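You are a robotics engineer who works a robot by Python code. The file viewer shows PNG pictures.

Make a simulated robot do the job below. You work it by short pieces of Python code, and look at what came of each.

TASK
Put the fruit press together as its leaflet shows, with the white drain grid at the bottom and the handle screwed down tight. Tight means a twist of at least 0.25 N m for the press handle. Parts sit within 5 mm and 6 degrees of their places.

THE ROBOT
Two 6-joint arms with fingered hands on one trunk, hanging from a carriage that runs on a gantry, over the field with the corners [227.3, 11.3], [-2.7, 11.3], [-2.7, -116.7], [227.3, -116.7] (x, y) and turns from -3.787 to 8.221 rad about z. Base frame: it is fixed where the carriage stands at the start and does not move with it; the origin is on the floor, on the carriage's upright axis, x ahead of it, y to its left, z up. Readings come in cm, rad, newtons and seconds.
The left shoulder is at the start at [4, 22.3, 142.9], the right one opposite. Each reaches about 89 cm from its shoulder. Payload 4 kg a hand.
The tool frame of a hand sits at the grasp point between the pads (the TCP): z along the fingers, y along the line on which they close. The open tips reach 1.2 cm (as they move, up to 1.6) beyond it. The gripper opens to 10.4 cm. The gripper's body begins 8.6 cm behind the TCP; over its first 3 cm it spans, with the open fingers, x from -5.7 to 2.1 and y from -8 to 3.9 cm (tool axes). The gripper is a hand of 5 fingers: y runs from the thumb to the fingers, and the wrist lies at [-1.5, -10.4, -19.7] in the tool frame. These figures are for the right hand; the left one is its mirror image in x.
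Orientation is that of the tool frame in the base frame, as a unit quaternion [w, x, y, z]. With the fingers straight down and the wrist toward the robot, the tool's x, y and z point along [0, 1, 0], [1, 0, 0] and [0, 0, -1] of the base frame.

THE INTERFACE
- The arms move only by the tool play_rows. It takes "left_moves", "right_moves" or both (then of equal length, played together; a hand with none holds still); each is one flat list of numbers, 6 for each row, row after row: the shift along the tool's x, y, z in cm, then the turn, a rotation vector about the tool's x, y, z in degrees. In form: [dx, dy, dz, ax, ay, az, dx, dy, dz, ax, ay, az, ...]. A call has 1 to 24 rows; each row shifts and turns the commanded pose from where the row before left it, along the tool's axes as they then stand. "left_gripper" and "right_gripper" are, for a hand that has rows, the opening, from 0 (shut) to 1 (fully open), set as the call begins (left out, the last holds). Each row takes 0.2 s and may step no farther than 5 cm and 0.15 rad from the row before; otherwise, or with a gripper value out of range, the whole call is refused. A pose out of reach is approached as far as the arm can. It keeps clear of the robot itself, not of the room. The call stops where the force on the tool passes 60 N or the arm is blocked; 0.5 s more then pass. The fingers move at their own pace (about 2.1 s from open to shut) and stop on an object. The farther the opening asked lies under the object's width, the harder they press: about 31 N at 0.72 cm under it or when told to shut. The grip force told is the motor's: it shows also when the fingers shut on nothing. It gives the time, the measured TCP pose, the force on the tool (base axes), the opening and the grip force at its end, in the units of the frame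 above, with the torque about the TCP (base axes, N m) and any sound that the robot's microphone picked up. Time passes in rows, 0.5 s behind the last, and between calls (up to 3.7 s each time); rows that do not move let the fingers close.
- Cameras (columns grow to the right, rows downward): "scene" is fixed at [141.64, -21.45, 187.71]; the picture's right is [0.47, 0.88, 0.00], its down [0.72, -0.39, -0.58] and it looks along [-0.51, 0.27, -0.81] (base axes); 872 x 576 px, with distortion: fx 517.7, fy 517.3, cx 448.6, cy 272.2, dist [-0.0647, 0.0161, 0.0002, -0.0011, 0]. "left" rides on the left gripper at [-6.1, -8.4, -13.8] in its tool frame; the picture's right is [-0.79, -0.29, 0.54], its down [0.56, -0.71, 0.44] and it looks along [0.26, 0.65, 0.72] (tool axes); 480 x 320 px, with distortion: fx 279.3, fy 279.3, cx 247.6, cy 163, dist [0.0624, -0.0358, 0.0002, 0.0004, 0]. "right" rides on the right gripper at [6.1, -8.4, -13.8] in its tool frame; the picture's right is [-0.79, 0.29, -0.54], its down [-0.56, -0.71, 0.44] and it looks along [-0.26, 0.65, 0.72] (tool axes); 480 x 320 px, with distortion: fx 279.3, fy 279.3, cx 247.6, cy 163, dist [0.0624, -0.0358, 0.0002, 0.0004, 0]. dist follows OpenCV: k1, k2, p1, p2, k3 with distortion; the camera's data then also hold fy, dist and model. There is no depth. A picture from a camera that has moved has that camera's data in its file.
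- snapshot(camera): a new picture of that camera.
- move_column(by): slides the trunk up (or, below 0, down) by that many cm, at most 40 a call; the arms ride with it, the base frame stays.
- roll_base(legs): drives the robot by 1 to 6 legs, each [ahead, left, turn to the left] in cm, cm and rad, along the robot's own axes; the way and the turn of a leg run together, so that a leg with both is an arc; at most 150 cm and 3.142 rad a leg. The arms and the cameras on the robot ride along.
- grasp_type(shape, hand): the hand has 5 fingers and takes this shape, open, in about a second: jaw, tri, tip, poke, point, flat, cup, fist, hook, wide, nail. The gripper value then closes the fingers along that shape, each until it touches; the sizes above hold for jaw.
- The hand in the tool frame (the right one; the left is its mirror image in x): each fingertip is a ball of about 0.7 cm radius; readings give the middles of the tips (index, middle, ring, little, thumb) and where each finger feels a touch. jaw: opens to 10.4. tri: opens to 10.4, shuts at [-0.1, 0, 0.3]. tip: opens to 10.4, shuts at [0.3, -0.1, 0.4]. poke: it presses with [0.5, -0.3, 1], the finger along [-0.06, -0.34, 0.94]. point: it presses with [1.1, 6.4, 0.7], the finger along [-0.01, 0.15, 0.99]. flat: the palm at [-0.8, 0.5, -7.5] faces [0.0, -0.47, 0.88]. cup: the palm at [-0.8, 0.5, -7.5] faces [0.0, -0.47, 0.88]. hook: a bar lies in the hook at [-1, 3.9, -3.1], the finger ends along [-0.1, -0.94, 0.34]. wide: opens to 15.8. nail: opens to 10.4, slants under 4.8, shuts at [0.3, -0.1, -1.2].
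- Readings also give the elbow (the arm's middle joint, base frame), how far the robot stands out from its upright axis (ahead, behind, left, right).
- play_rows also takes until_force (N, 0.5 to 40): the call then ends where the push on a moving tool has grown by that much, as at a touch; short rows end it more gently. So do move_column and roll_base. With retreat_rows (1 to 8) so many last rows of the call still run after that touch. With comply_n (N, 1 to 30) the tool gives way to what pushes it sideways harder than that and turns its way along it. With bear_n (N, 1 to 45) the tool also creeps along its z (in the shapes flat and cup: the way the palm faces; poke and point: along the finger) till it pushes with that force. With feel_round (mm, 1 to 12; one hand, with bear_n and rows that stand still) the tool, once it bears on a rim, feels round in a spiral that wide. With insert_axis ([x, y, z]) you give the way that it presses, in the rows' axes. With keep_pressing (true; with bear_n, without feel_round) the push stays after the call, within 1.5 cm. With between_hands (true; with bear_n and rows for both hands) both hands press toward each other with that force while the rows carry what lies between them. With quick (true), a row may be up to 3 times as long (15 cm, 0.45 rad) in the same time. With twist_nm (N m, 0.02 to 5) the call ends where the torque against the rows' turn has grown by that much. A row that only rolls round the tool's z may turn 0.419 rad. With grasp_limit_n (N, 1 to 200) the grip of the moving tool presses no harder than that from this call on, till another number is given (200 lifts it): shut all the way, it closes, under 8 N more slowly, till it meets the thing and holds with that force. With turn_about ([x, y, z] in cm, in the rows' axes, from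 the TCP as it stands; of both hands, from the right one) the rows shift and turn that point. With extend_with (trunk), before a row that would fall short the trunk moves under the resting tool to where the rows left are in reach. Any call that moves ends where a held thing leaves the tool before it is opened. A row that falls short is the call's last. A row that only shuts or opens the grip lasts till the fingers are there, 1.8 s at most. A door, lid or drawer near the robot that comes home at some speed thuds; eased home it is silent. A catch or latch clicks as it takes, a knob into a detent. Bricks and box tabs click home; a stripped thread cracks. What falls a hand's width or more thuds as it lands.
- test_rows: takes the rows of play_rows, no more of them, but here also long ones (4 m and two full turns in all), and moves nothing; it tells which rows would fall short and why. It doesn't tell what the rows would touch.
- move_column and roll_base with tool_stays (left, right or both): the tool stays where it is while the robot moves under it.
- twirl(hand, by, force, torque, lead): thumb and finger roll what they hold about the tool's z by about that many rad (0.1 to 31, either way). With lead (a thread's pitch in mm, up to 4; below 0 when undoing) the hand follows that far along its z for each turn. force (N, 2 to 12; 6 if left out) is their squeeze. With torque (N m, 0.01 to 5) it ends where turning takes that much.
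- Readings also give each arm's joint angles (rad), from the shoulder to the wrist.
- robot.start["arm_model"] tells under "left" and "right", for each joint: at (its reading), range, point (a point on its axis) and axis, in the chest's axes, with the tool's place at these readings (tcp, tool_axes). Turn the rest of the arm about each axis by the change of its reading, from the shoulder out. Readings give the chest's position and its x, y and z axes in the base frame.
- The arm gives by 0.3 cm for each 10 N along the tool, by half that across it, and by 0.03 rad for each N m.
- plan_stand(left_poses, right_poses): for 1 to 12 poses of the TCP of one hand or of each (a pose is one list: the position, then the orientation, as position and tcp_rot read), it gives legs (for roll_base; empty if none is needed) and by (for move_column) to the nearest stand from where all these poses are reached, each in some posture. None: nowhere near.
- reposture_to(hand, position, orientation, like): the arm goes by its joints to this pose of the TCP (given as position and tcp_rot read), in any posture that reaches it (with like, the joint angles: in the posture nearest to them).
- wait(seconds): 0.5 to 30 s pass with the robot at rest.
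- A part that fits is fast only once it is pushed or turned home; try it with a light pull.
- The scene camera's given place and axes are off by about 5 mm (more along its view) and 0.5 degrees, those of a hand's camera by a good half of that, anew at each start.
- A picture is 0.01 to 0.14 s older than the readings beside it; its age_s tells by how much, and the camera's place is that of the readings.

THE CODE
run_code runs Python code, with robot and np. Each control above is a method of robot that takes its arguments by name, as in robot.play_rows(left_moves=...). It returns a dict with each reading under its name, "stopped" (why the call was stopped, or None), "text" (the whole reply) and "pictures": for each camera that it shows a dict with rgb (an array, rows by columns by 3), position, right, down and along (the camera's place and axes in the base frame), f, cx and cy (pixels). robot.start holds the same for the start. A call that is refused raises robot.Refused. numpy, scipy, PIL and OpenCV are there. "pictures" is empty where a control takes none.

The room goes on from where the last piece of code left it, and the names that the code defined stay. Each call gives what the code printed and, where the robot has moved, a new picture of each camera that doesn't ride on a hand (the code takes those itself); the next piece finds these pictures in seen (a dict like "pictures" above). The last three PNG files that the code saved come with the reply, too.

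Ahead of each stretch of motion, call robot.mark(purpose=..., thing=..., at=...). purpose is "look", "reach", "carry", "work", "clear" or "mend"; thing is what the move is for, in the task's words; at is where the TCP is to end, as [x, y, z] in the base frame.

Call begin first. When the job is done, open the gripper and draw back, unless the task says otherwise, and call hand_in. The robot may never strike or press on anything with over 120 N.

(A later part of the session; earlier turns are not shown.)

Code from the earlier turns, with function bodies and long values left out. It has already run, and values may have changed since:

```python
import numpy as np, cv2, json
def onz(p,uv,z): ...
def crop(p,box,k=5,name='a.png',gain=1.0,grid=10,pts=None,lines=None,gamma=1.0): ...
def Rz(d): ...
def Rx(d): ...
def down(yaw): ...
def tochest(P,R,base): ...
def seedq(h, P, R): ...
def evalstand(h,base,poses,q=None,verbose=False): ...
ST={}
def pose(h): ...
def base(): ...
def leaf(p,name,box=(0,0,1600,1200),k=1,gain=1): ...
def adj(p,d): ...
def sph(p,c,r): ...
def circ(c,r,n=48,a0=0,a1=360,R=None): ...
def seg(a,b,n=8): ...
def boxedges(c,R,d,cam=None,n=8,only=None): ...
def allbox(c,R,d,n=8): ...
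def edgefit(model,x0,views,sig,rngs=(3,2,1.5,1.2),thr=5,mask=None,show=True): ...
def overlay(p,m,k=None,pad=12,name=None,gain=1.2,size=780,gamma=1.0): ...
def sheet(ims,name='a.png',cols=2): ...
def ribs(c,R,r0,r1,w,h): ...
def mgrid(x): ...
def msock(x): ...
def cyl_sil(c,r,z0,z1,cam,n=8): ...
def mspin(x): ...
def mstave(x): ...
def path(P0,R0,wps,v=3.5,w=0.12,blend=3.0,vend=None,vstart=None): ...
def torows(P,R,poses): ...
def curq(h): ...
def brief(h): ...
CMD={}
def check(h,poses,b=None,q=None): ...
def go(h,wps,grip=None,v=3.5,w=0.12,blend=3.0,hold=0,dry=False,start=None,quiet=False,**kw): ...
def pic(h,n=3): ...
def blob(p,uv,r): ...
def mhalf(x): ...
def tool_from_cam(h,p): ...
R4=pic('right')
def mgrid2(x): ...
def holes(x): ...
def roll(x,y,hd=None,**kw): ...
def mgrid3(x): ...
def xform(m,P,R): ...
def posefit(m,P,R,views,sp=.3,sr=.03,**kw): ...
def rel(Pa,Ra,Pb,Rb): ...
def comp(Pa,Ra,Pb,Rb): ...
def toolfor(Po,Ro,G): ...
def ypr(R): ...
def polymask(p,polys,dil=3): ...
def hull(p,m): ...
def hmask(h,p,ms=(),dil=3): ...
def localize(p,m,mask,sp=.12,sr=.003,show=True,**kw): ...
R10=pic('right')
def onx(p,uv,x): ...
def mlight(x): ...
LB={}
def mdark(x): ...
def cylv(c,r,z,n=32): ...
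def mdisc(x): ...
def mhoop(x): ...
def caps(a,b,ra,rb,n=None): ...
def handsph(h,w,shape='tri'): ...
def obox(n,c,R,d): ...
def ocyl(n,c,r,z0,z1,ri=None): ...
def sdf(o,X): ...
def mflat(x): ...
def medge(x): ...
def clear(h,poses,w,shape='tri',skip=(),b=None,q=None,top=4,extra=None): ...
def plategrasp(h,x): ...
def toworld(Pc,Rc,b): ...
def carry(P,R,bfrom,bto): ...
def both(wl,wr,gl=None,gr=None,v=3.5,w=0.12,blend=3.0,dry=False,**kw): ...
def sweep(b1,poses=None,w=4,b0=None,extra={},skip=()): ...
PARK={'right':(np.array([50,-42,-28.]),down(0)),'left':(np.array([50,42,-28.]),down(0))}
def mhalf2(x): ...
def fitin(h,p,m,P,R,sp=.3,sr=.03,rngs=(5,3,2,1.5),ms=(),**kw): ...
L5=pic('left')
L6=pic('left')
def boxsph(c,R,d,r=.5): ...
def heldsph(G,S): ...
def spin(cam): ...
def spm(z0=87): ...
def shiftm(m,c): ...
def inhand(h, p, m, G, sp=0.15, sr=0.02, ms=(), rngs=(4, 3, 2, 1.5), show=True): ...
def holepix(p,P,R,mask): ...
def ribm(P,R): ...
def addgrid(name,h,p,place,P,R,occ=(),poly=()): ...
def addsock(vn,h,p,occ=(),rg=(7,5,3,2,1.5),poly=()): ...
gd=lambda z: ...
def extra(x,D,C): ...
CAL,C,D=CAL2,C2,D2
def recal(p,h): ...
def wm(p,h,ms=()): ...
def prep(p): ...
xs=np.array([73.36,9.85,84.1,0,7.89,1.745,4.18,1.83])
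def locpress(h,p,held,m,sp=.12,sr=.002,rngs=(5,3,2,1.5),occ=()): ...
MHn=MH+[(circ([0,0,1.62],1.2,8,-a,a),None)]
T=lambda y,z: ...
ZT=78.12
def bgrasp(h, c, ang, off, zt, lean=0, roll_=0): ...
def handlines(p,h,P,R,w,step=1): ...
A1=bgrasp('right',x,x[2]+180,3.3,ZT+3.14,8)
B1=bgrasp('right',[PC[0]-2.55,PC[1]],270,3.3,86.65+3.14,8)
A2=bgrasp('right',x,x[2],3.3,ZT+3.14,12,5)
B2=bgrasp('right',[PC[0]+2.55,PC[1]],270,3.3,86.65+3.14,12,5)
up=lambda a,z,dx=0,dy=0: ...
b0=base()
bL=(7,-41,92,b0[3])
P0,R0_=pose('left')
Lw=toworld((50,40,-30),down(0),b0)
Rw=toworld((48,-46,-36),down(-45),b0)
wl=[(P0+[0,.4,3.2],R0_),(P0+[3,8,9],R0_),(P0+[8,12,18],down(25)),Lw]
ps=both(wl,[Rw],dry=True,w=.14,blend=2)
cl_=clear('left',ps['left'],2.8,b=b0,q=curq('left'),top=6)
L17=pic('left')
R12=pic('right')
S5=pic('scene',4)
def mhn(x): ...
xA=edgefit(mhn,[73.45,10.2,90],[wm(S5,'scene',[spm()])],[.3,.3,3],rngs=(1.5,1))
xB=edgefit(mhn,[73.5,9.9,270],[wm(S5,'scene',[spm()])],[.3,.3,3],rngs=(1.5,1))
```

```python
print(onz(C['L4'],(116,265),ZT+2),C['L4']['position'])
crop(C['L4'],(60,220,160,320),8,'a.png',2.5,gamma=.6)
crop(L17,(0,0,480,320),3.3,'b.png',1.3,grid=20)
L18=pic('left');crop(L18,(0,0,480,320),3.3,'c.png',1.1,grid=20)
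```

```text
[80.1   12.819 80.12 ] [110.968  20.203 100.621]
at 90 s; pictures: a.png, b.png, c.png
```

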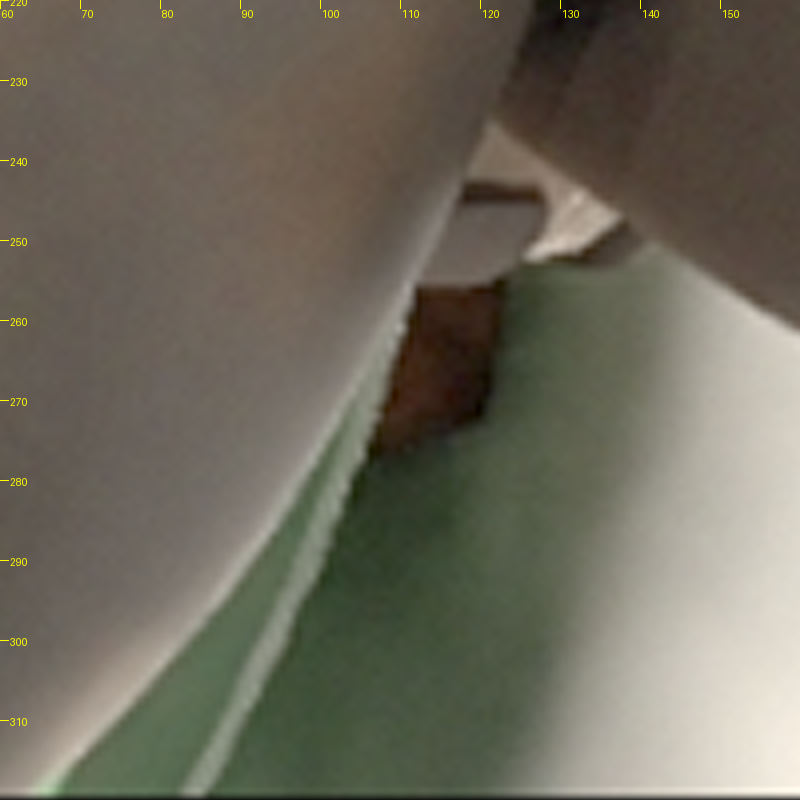

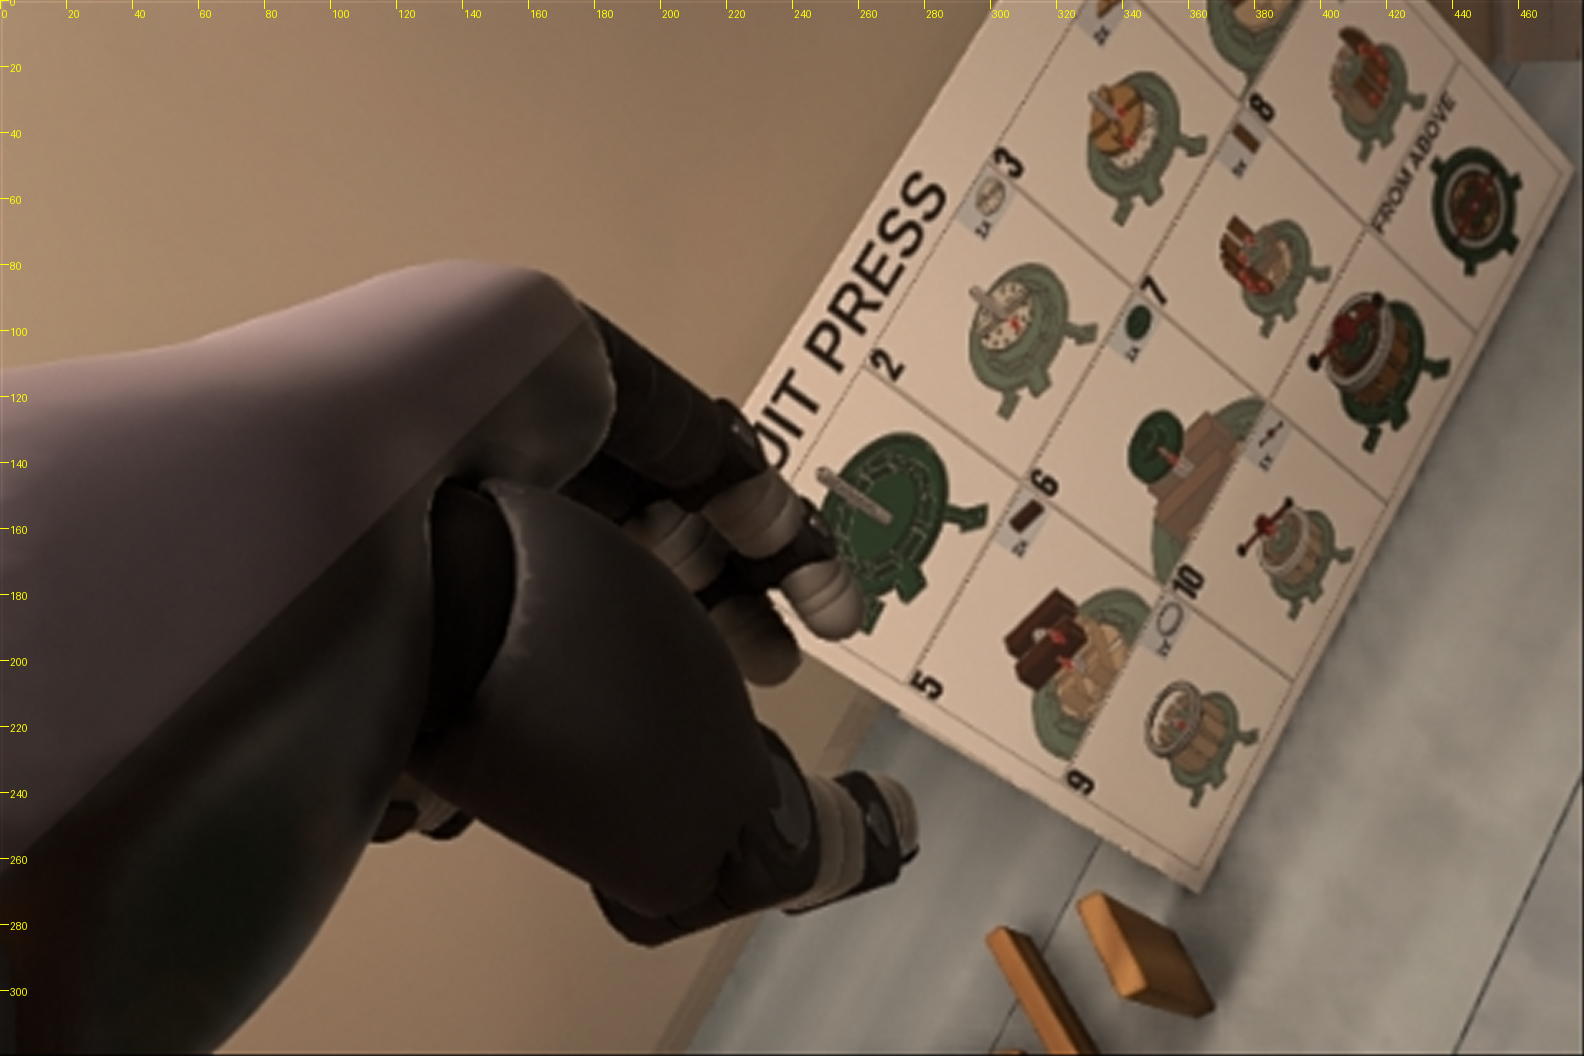

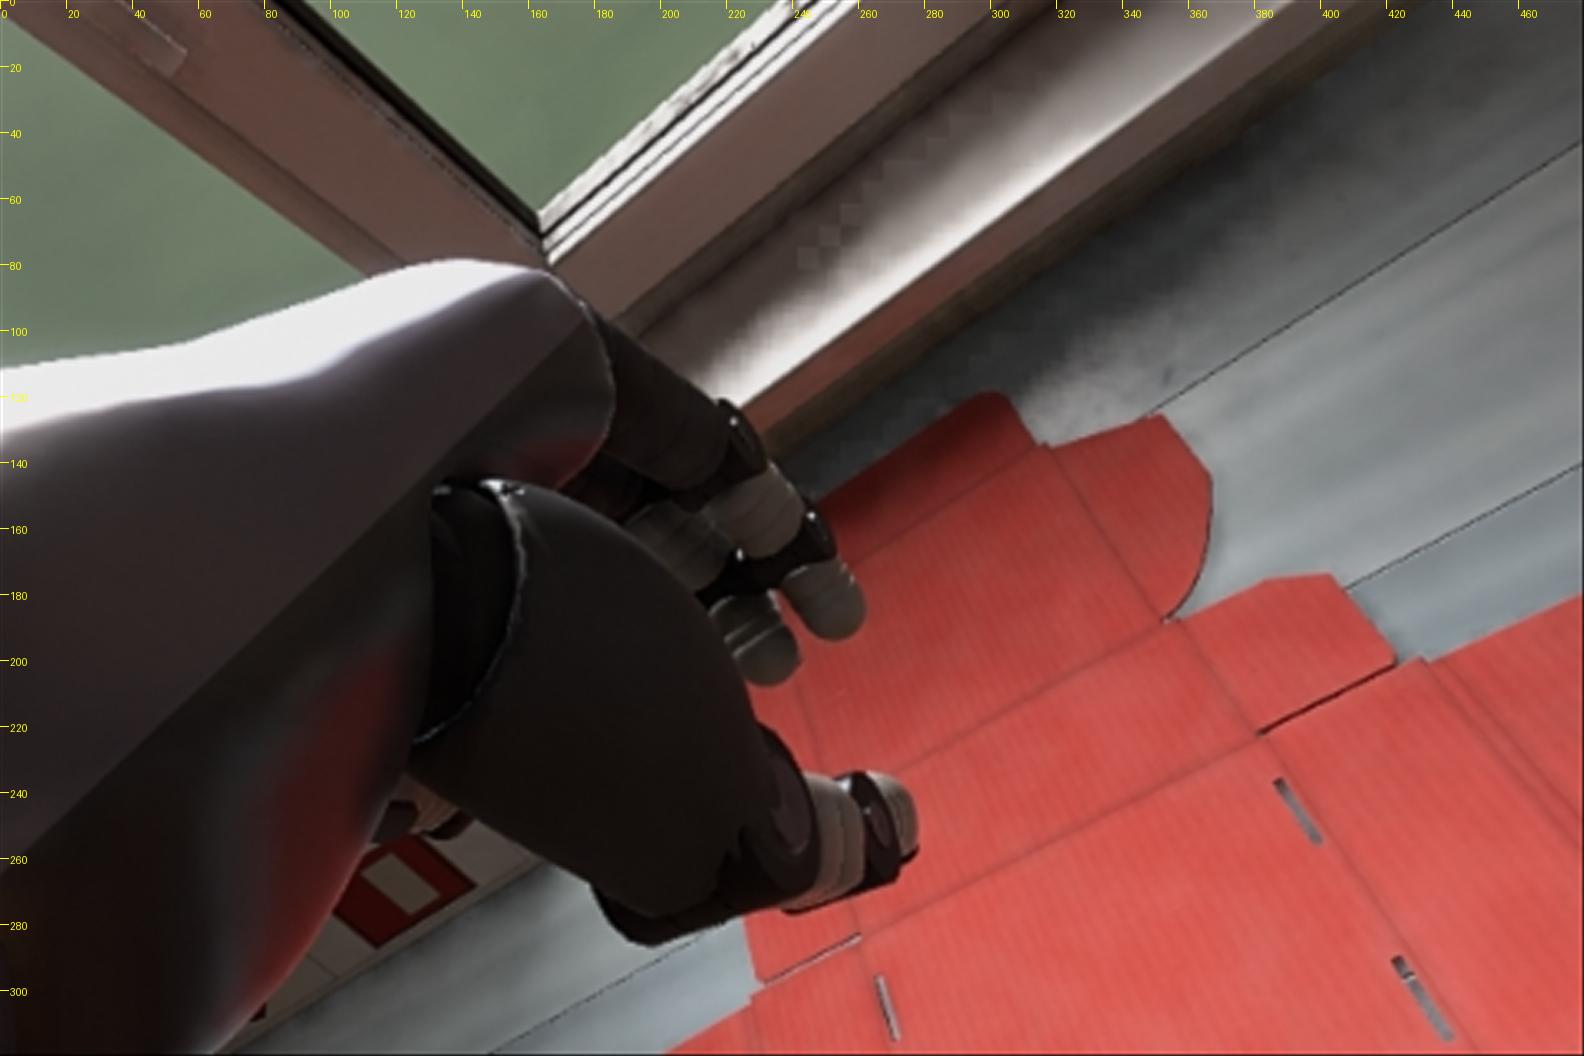

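```python
sheet([crop(recal(L5,'left'),(60,180,220,320),5,None,2.5,gamma=.6),crop(recal(L6,'left'),(60,180,220,320),5,None,2.5,gamma=.6)],'a.png')
for uv in((120.5,272),(106,277),(123,256)):print([onz(C['L4'],uv,z) for z in(ZT,ZT+2.45,ZT+4.2)])
crop(recal(R4,'right'),(0,0,200,160),6,'b.png',1.6,gamma=.7)
```

```text
[array([78.614, 11.777, 78.12 ]), array([82.137, 12.694, 80.57 ]), array([84.654, 13.35 , 82.32 ])]
[array([76.31 , 10.325, 78.12 ]), array([80.084, 11.4  , 80.57 ]), array([82.78 , 12.169, 82.32 ])]
[array([77.575, 13.4  , 78.12 ]), array([81.211, 14.14 , 80.57 ]), array([83.808, 14.67 , 82.32 ])]
at 90 s; pictures: a.png, b.png
```

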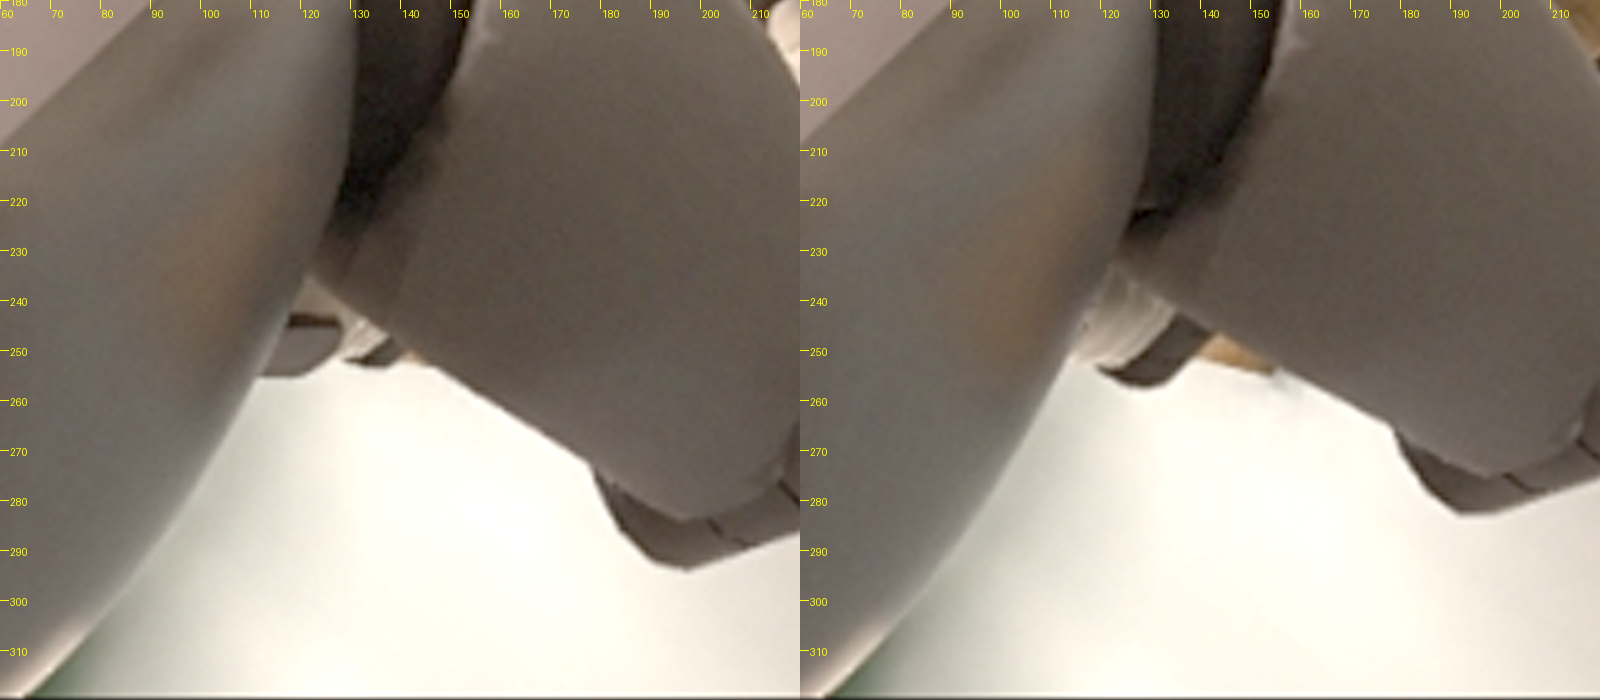

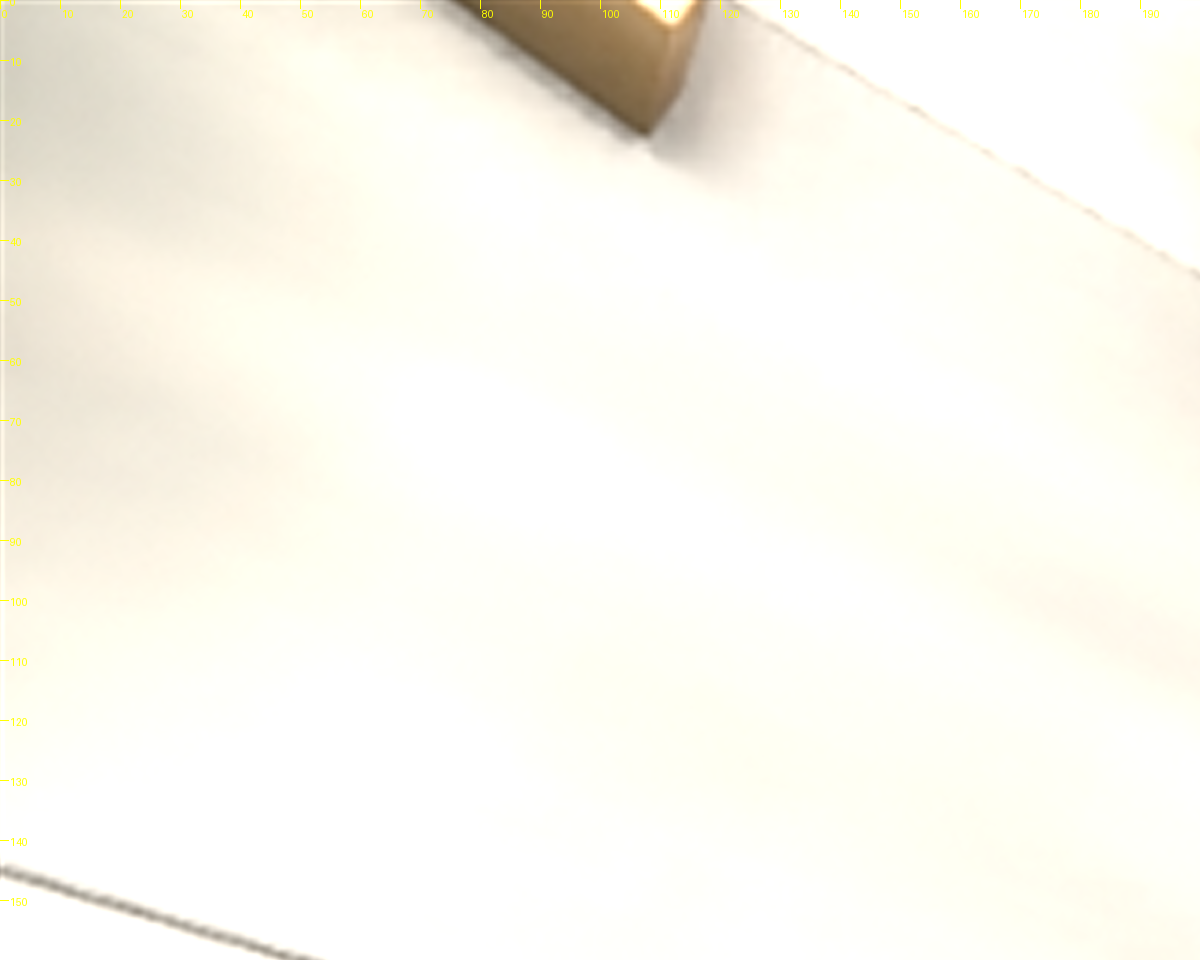

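```python
sheet([crop(R12,(180,265,230,315),15,None,1.2),crop(C['R1'],(98,278,138,318),18.75,None,1.1),crop(recal(R10,'right'),(15,15,55,55),18.75,None,1.3),crop(C['R0'],(0,0,66,66),11.36,None,1.3)],'a.png')
sheet([crop(C['L7'],(150,45,220,115),10.7,None,1.5),crop(S5,(300,168,370,238),10.7,None,1.3),crop(C['L7'],(190,260,260,330),10.7,None,2.5,gamma=.7),crop(S5,(395,280,465,350),10.7,None,2,gamma=.7)],'b.png')
leaf(C['L3'],'c.png',(20,120,420,480),3,1.3)
```

```text
at 90 s; pictures: a.png, b.png, c.png
```

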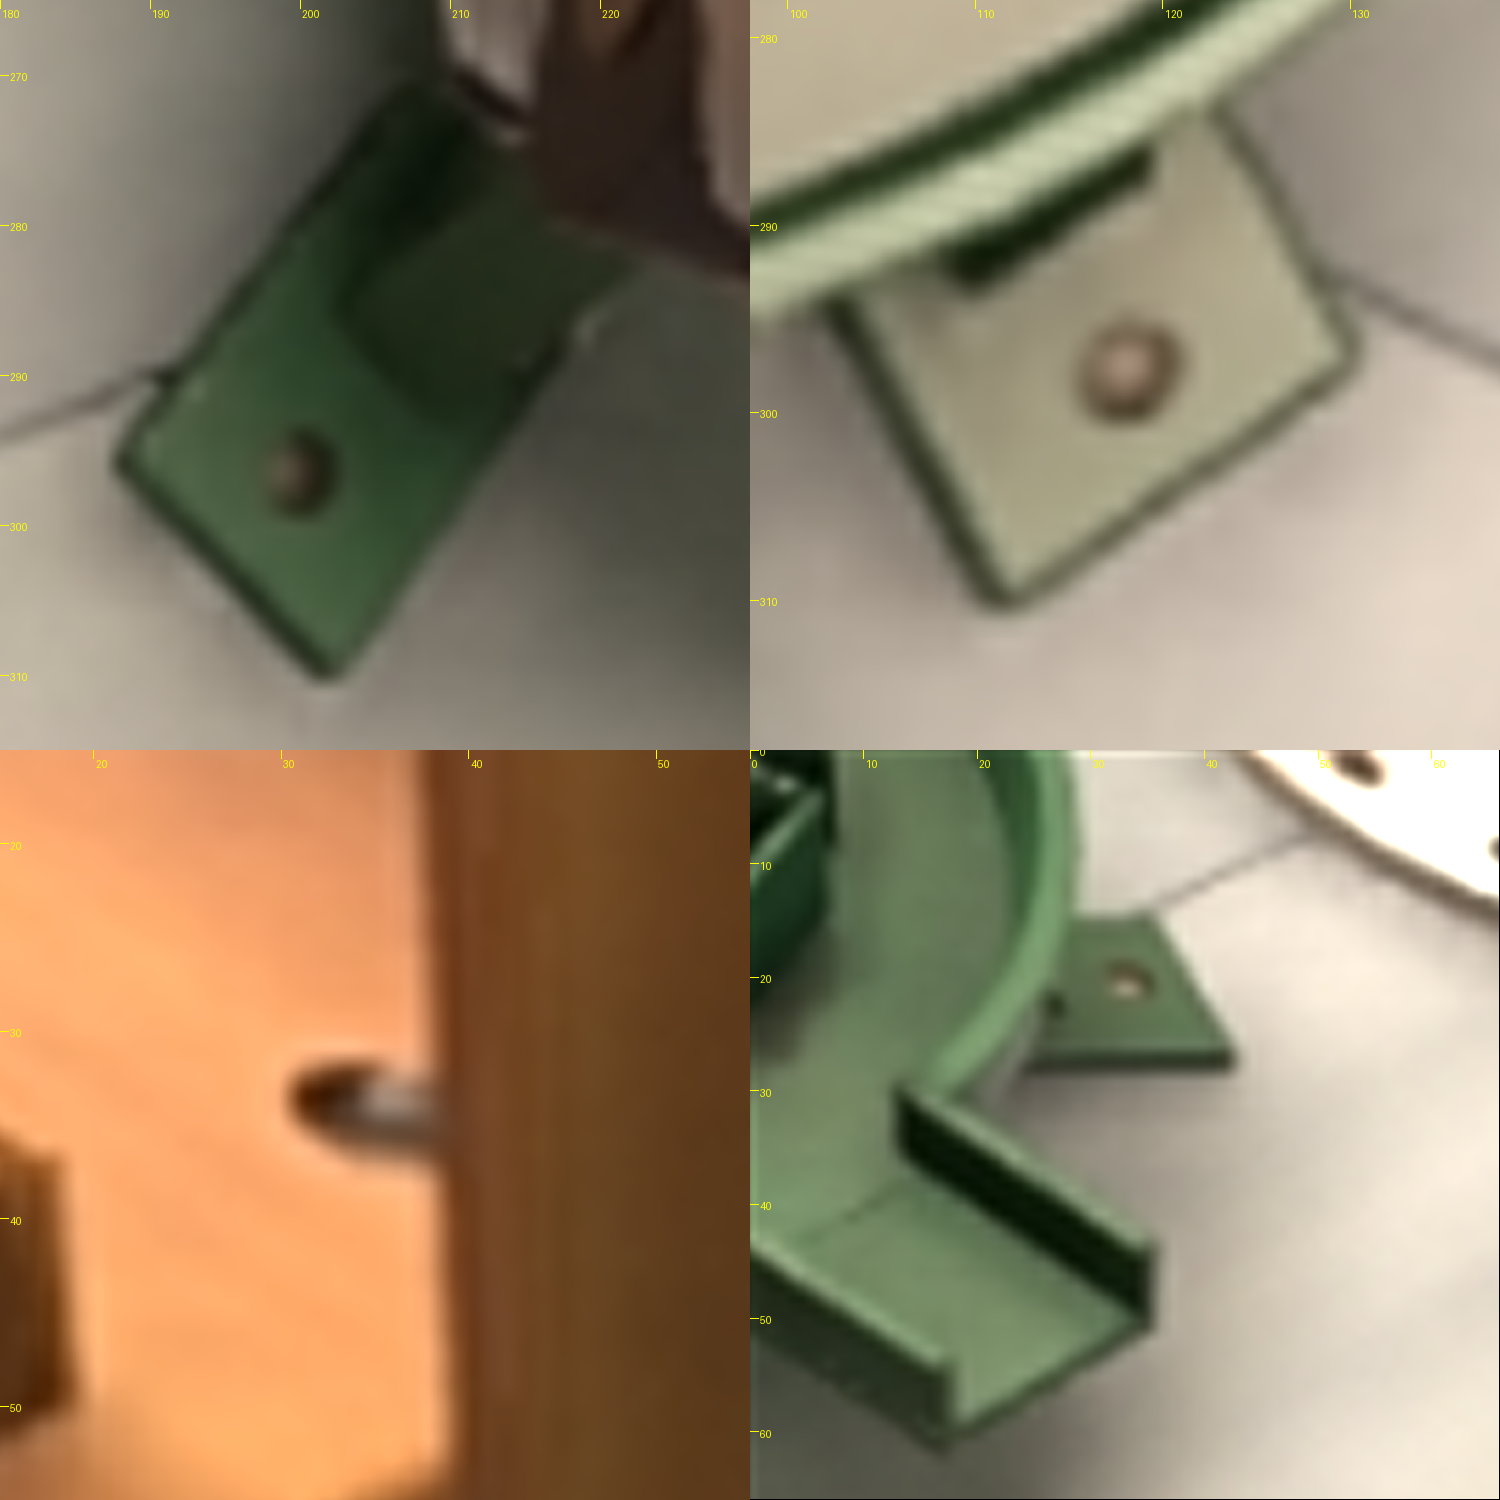

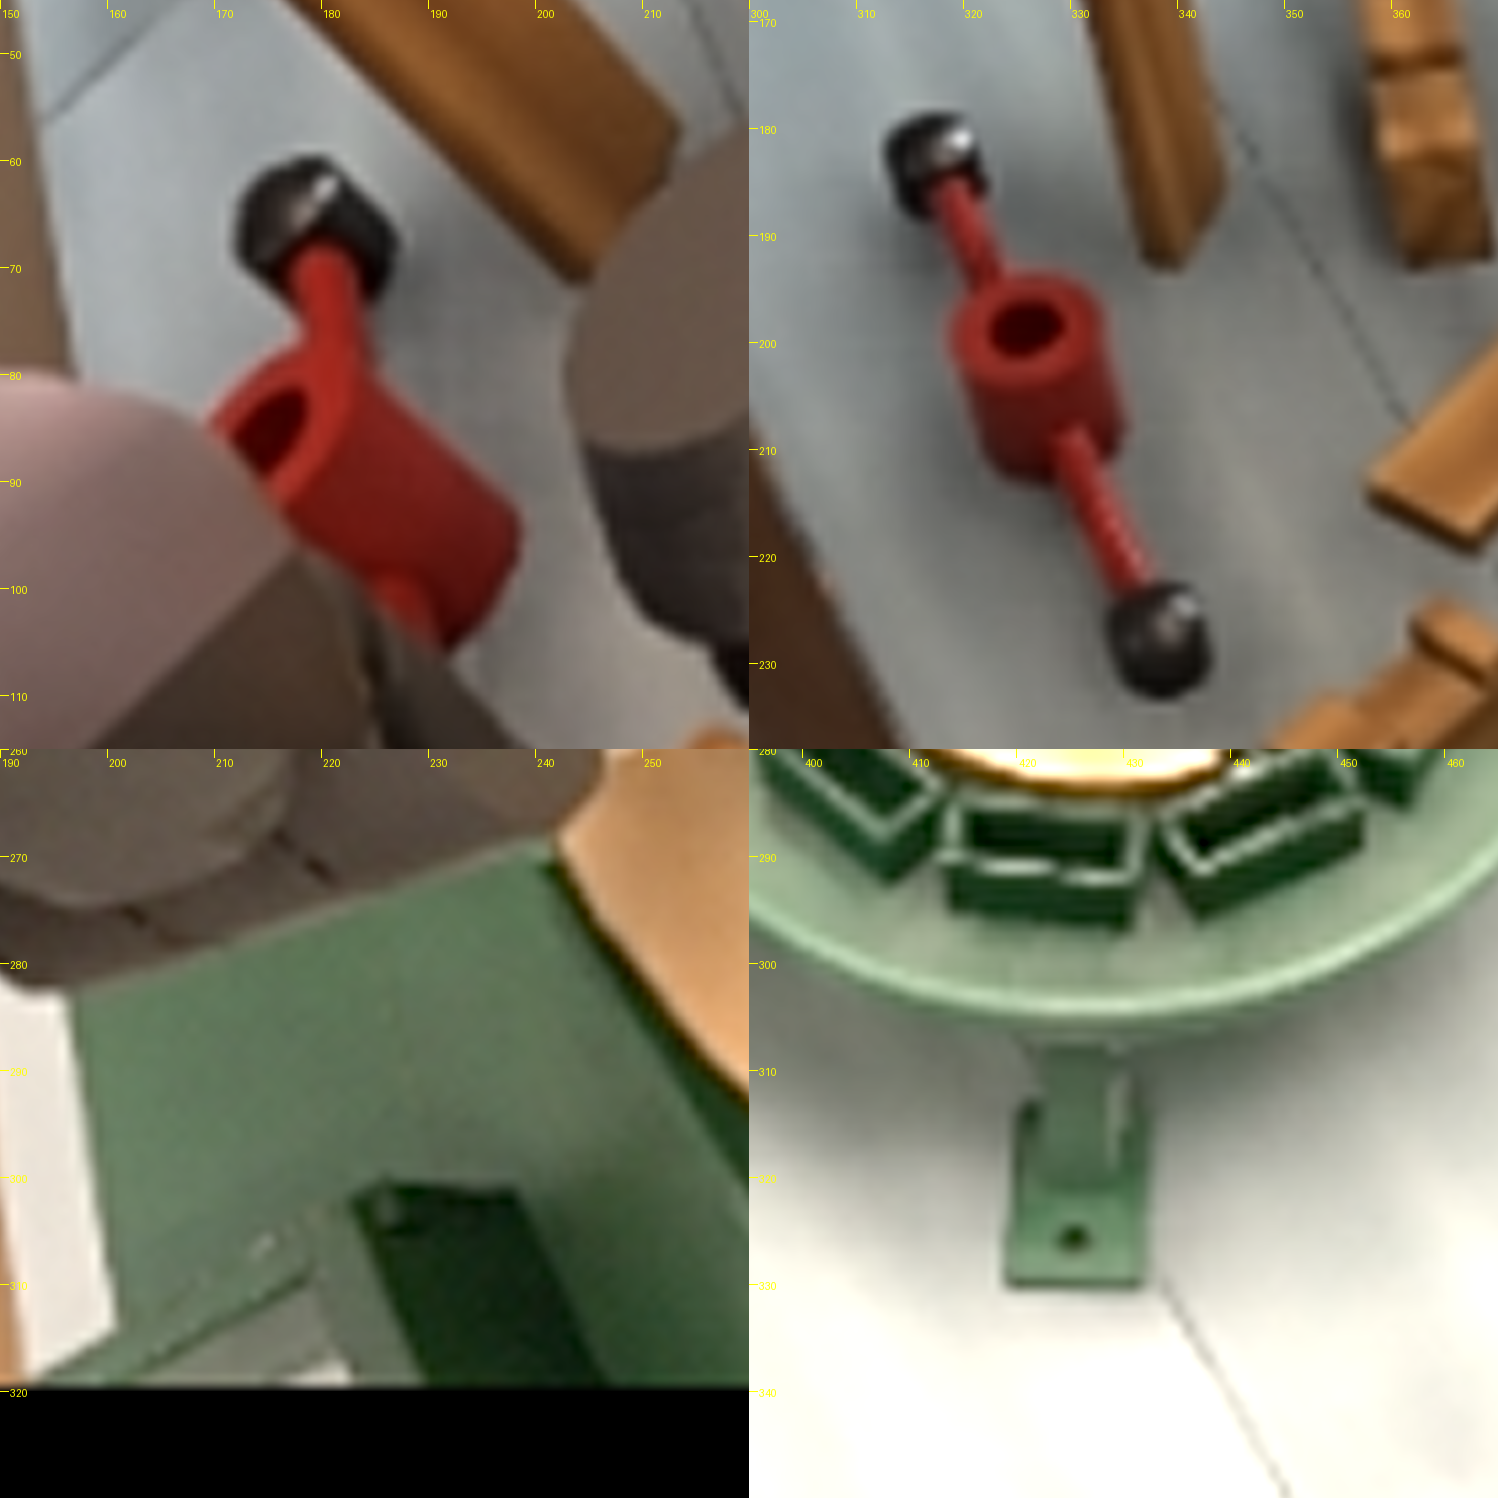

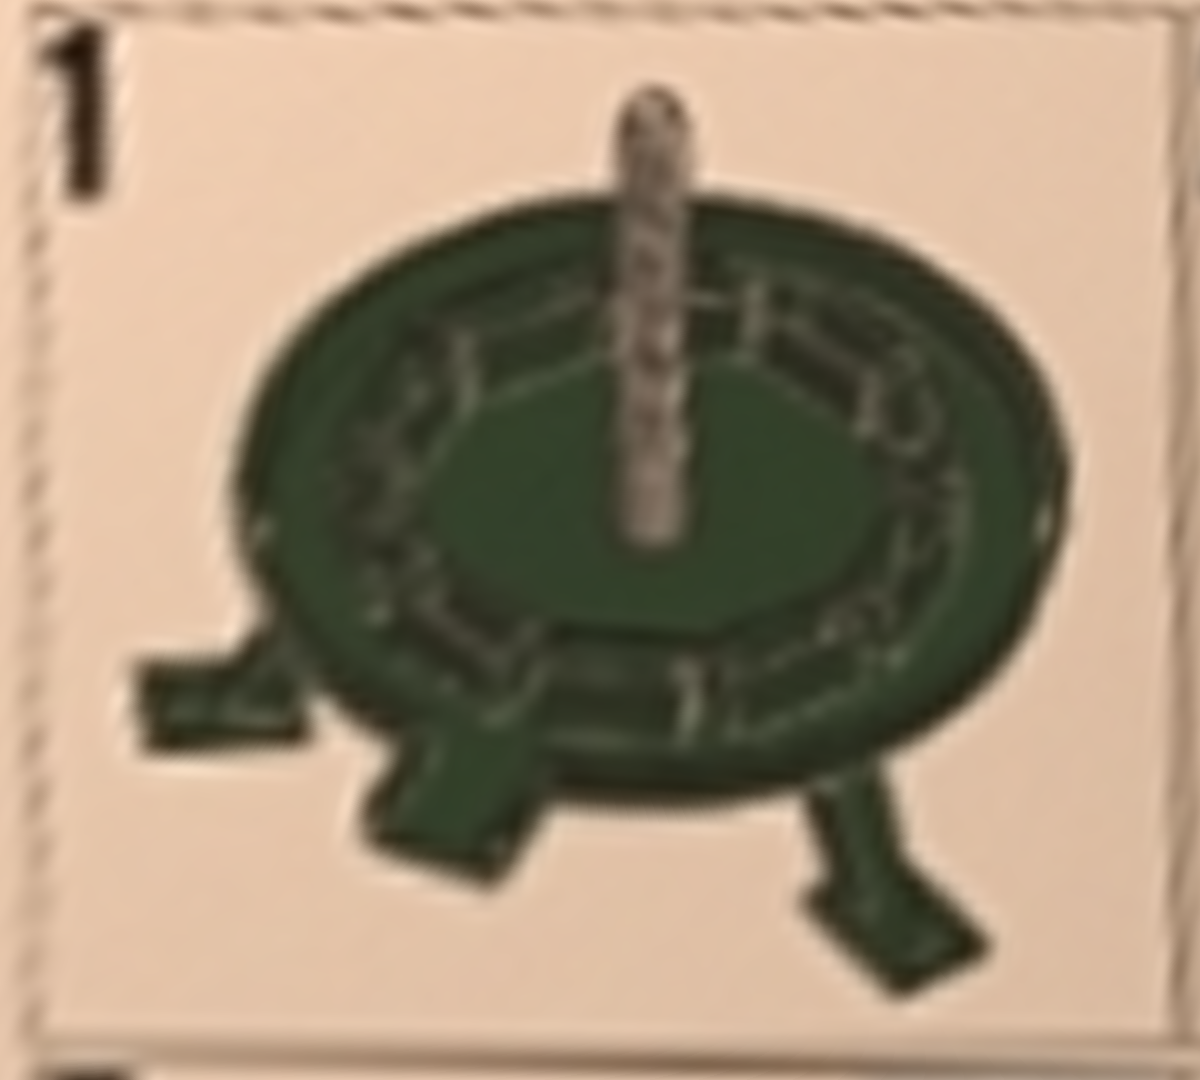

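```python
for b in (base(),):
  for yaw,lean in((0,-15),(15,-15),(30,-15),(45,-20),(60,-25)):
    R=Rx(-abs(lean))@down(yaw)
    S,N=handsph('right',0.3);X=S[:,:3]@R.T
    k=[i for i in range(len(S)) if S[i,2]>0.2];j=min(k,key=lambda i:X[i,1])
    P=np.array([73.35,15.95+.65+.3,87.7])-X[j]
    print(yaw,lean,N[j],P,evalstand('right',b,[(P+[0,0,8],R),(P,R),(P-[0,.7,0],R)])[0],clear('right',[(P,R),(P-[0,.7,0],R)],.3,b=b,top=5))
```

```text
Traceback (most recent call last):
  File "code33", line 66, in clear
    qs,ok=follow(h,q,cp)
          ~~~~~~^^^^^^^^
  File "code7", line 5, in follow
    q2,ok=ik(h,P,R,q)
          ~~^^^^^^^^^
  File "code6", line 25, in ik
    p,r,pts,axs=fk(h,q,True)
                ~~^^^^^^^^^^
  File "code6", line 18, in fk
    Ri=rv(A['ax'][i],q[i]-A['q0'][i])
                     ~^^^
IndexError: too many indices for array: array is 0-dimensional, but 1 were indexed
at 90 s; pictures: none, as the robot has not moved
```

```python
_clear=clear
def clear(h,poses,w,b=None,q=None,**kw):
    if b is not None and q is None:
        q,ok=seedq(h,*tochest(*poses[0],b))
        if not ok:return [('unreachable',)]+_clear(h,poses,w,**kw)
    return _clear(h,poses,w,b=b,q=q,**kw)
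for yaw,lean in((0,0),(0,5),(0,10),(-15,0),(-15,10),(10,5),(20,5),(-30,0)):
    R=Rx(-abs(lean))@down(yaw)
    S,N=handsph('right',0.3);X=S[:,:3]@R.T
    k=[i for i in range(len(S)) if S[i,2]>0.2];j=min(k,key=lambda i:X[i,1])
    P=np.array([73.35,15.95+.65+.3,87.7])-X[j]
    print(yaw,lean,N[j],P,[round(evalstand('right',b,[(P+[0,0,8],R),(P,R),(P-[0,.7,0],R)])[0],2) for b in(base(),(14,-36,91,142.9))],clear('right',[(P,R),(P-[0,.7,0],R)],.3,top=4))
for b in((12,-37,91,142.9),(14,-36,91,142.9),(12,-36,88,142.9),(12,-38,95,142.9)):
    print(b,evalstand('right',b,[up(A1,14),A1,up(A1,14),up(B1,6,0,-6),B1])[0],evalstand('right',b,[up(A2,14),A2,up(A2,16),up(B2,6,0,-6),B2])[0])
```

```text
0 0 middle [72.6 17.9 88.1] [-1, np.float64(0.28)] [(-0.24, 'hA', 'middle', 1), (0.4, 'plates', 'middle', 1), (0.6, 'spindle', 'palm', 1), (1.1, 'sockets', 'index', 0)]
0 5 middle [72.6   17.931 88.011] [-1, -1] [(-0.16, 'hA', 'middle', 1), (0.4, 'plates', 'middle', 1), (0.95, 'sockets', 'index', 0), (1.15, 'spindle', 'little', 1)]
0 10 middle [72.6   17.954 87.92 ] [-1, -1] [(-0.13, 'hA', 'middle', 1), (0.4, 'plates', 'middle', 1), (0.81, 'sockets', 'index', 0), (1.53, 'spindle', 'little', 1)]
-15 0 middle [72.884 18.06  88.1  ] [-1, -1] [(-0.44, 'hA', 'middle', 1), (0.4, 'plates', 'middle', 1), (0.4, 'spindle', 'little', 1), (1.1, 'sockets', 'index', 0)]
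-15 10 middle [72.884 18.112 87.892] [-1, -1] [(-0.27, 'hA', 'middle', 1), (0.4, 'plates', 'middle', 1), (0.82, 'sockets', 'index', 0), (1.17, 'spindle', 'little', 1)]
10 5 middle [72.438 17.786 88.024] [-1, np.float64(0.3)] [(-0.13, 'hA', 'middle', 1), (0.4, 'plates', 'middle', 1), (0.96, 'sockets', 'index', 1), (1.27, 'spindle', 'little', 1)]
20 5 middle [72.303 17.615 88.039] [-1, np.float64(0.48)] [(-0.13, 'hA', 'middle', 1), (0.4, 'plates', 'middle', 1), (0.96, 'sockets', 'index', 0), (1.02, 'spindle', 'palm', 1)]
-30 0 middle [73.2   18.141 88.1  ] [-1, -1] [(-0.61, 'hA', 'middle', 1), (0.4, 'plates', 'middle', 1), (0.42, 'spindle', 'palm', 1), (1.1, 'sockets', 'index', 0)]
(12, -37, 91, 142.9) 0.4094518186014433 0.3272600705842743
(14, -36, 91, 142.9) 0.37776493290493374 0.2390616878721097
(12, -36, 88, 142.9) 0.4157443551789499 0.2535650499339331
(12, -38, 95, 142.9) 0.3962391763996922 0.41862517736182053
at 90 s; pictures: none, as the robot has not moved
```

```python
Rn=Rx(-8)@down(20);S,N=handsph('right',0.3);X=S[:,:3]@Rn.T
j=min([i for i in range(len(S)) if S[i,2]>0.2],key=lambda i:X[i,1]);Pn=np.array([73.35,15.9+.65+.5,87.75])-X[j]
o=[]
for bb in[(x,y,hd,142.9) for x in(11,14,17) for y in(-40,-37,-34) for hd in(91,96,100)]:
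    o.append((round(min(evalstand('right',bb,[(Pn+[-4,0,10],Rn),(Pn,Rn)])[0],evalstand('right',bb,[up(A1,14),A1,up(A1,14),up(B1,6,0,-6),B1])[0],evalstand('right',bb,[up(A2,14),A2,up(A2,16),up(B2,6,0,-6),B2])[0]),2),bb))
o.sort(reverse=True);print(o[:4],Pn)
```

```text
[(np.float64(0.36), (11, -34, 91, 142.9)), (np.float64(0.29), (14, -37, 96, 142.9)), (np.float64(0.26), (17, -40, 96, 142.9)), (np.float64(0.24), (14, -37, 91, 142.9))] [72.303 17.782 88.051]
at 90 s; pictures: none, as the robot has not moved
```

```python
robot.mark(purpose='mend',thing='half plate',at=(Pn-[0,.85,0]).tolist())
roll(11,-34,91)
wp=[(Pn+[-3,1.5,9],Rn),(Pn+[0,.3,3],Rn),(Pn,Rn)]
ps=go('right',wp,dry=True,blend=2);print(clear('right',ps,3,b=base(),q=curq('right'),top=5))
go('right',wp,grip=0.04,blend=2,v=3)
print(ST['right_fingertips'])
R13=pic('right')
R13l=locpress('right',R13,[],msock(xs)+mhn(xB),occ=[spm()])
x=edgefit(mhn,xA,[wm(R13l,'right',[spm()])],[.3,.3,3],rngs=(4,3,2,1.5))
Pt,Rt=tool_from_cam('right',R13l);print(Pt,Pt+Rt@ST['right_fingertips'][1])
crop(R13l,(0,0,480,320),3.3,'a.png',1.1,grid=20,lines=[l for l,_ in msock(xs)+mhn(x)+mhn(xB)])
```

```text
base [ 11.02 -34.03  91.01 143.01] None []
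rows 10 ok True (np.float64(0.42), np.float64(0.15), array([ 0.587,  0.42 ,  0.55 , -0.271, -0.973,  1.123]))
[(0.89, 'sockets', 'index', 9), (0.94, 'plates', 'middle', 9), (1.24, 'hA', 'middle', 9), (1.8, 'rim', 'index', 9), (2.34, 'spindle', 'little', 9)]
right t 93.4 P [72.43 17.71 87.82] yaw 20.0 z-axis [-0.003 -0.137 -0.991] F [0.5, -0.1, 0.3] T [0.02, 0.0, -0.05] w 0.22 g 0.0 stopped: None
    right joints allow a turn about the tool's z of: [0.175, -1.222]
[[0.58, 0.83, 0.43], [-0.91, 0.91, 0.41], [-2.65, -0.7, -5.5], [-4.2, -0.99, -6.2], [0.01, -0.97, 0.24]]
n [54] med 0.41565202986610483 x [ 0.19  -0.04  -0.069  0.004  0.001  0.002]
n [4] med 0.36591065469042405 x [73.04  10.034 90.272]
[72.312 17.682 88.117] [73.479 17.088 87.786]
at 93 s; pictures: scene, a.png
```

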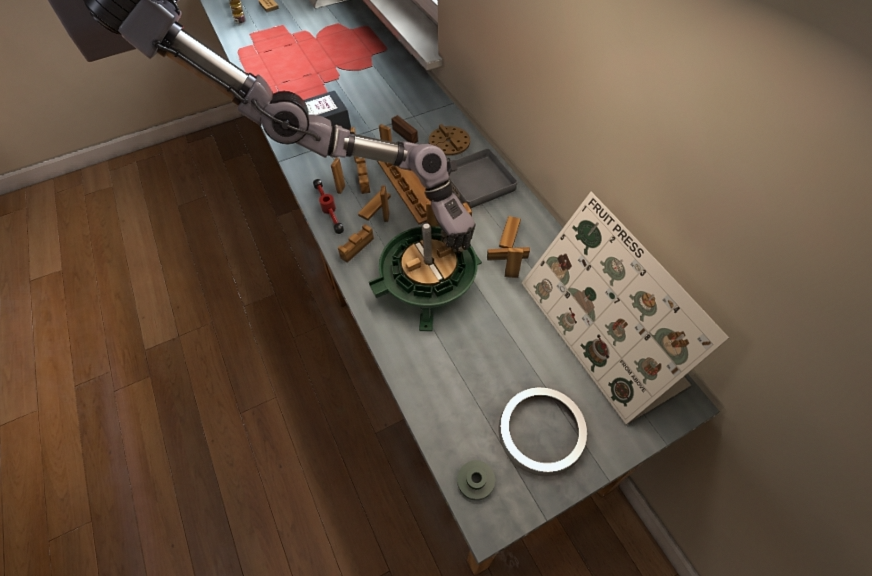

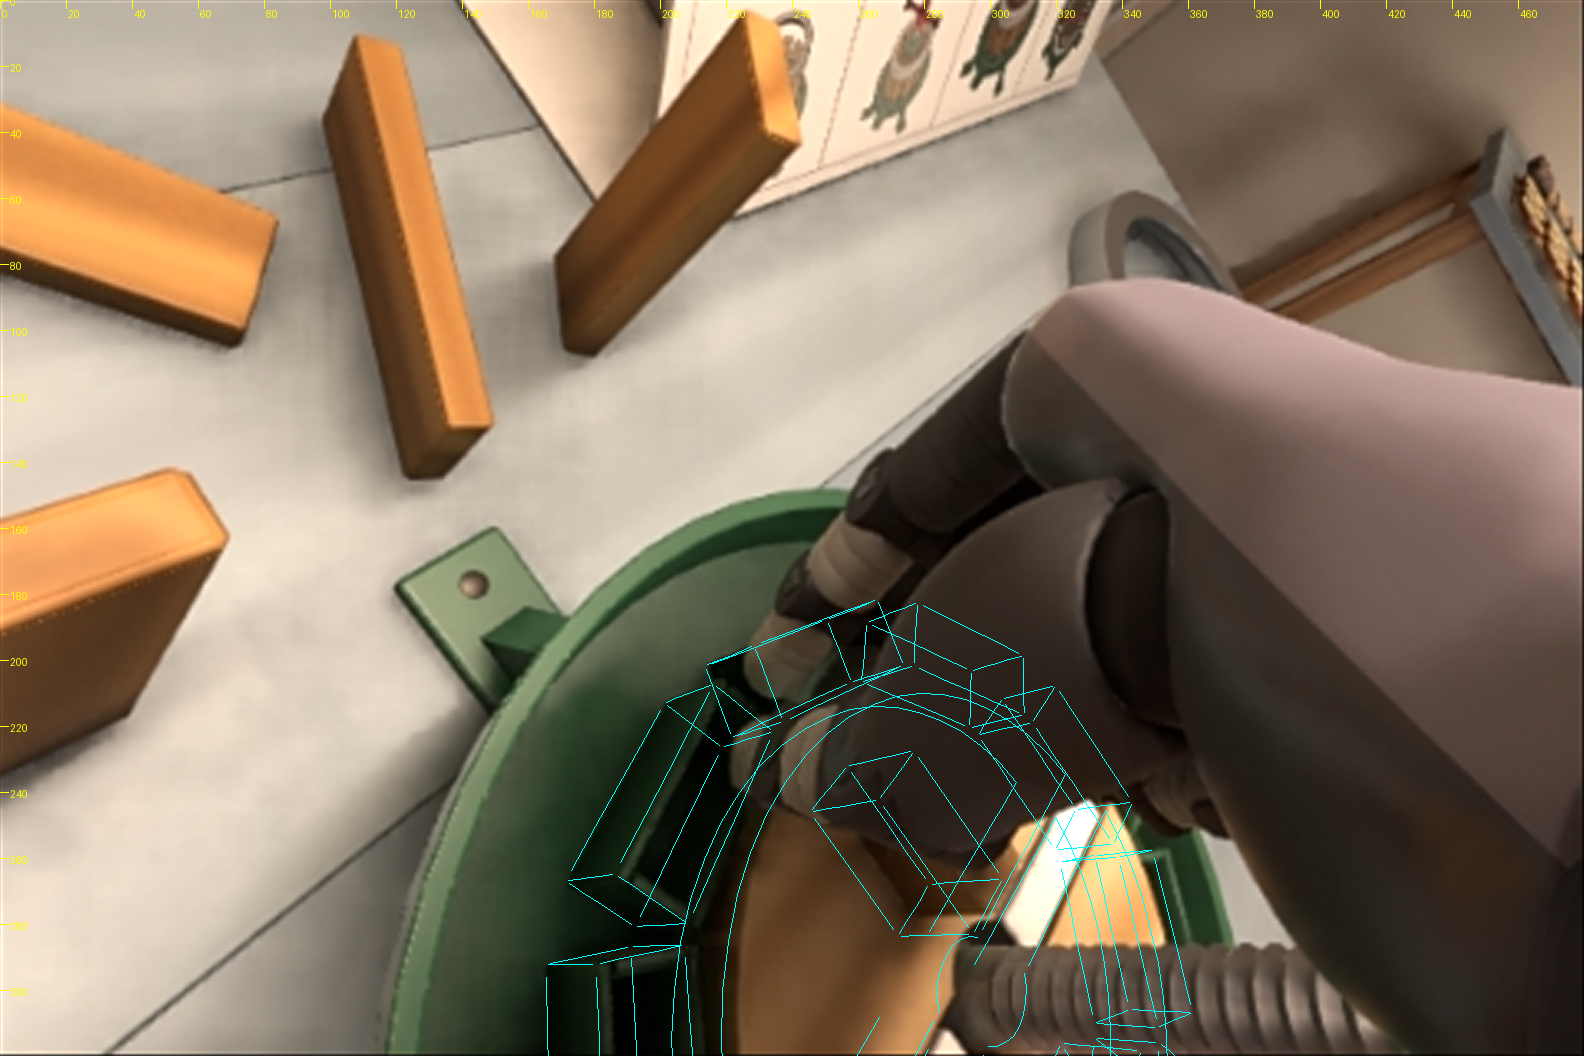

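```python
P0,R0_=CMD['right']
go('right',[(P0+[0,-.9,0],R0_)],v=.25,until_force=3)
S6=pic('scene',4)
hs=[[(sph(S6,c[:3]@pose('right')[1].T+pose('right')[0],c[3]),None)] for c in handsph('right',.3)[0]]
x=edgefit(mhn,[73.3,10,90],[wm(S6,'scene',[spm()]+hs)],[.3,.3,3],rngs=(1.5,1))
x2=edgefit(mhn,xB,[wm(S6,'scene',[spm()]+hs)],[.3,.3,3],rngs=(1.5,1))
sheet([crop(S5,(395,230,465,300),11,None,1.1),crop(S6,(395,230,465,300),11,None,1.1)],'a.png')
```

```text
right t 94.9 P [72.46 16.86 88.12] yaw 20.0 z-axis [-0.003 -0.137 -0.991] F [0.0, -0.6, -0.4] T [0.01, -0.05, 0.0] w 0.22 g 0.1 stopped: None
    right_touch: [-, [-1.58, 0.64, 0.53], -, -, -]
    right joints allow a turn about the tool's z of: [0.175, -1.222]
n [39] med 0.21708665409298195 x [73.446  9.953 92.674]
n [73] med 0.22480859886369992 x [ 73.575   9.919 268.821]
at 95 s; pictures: scene, a.png
```

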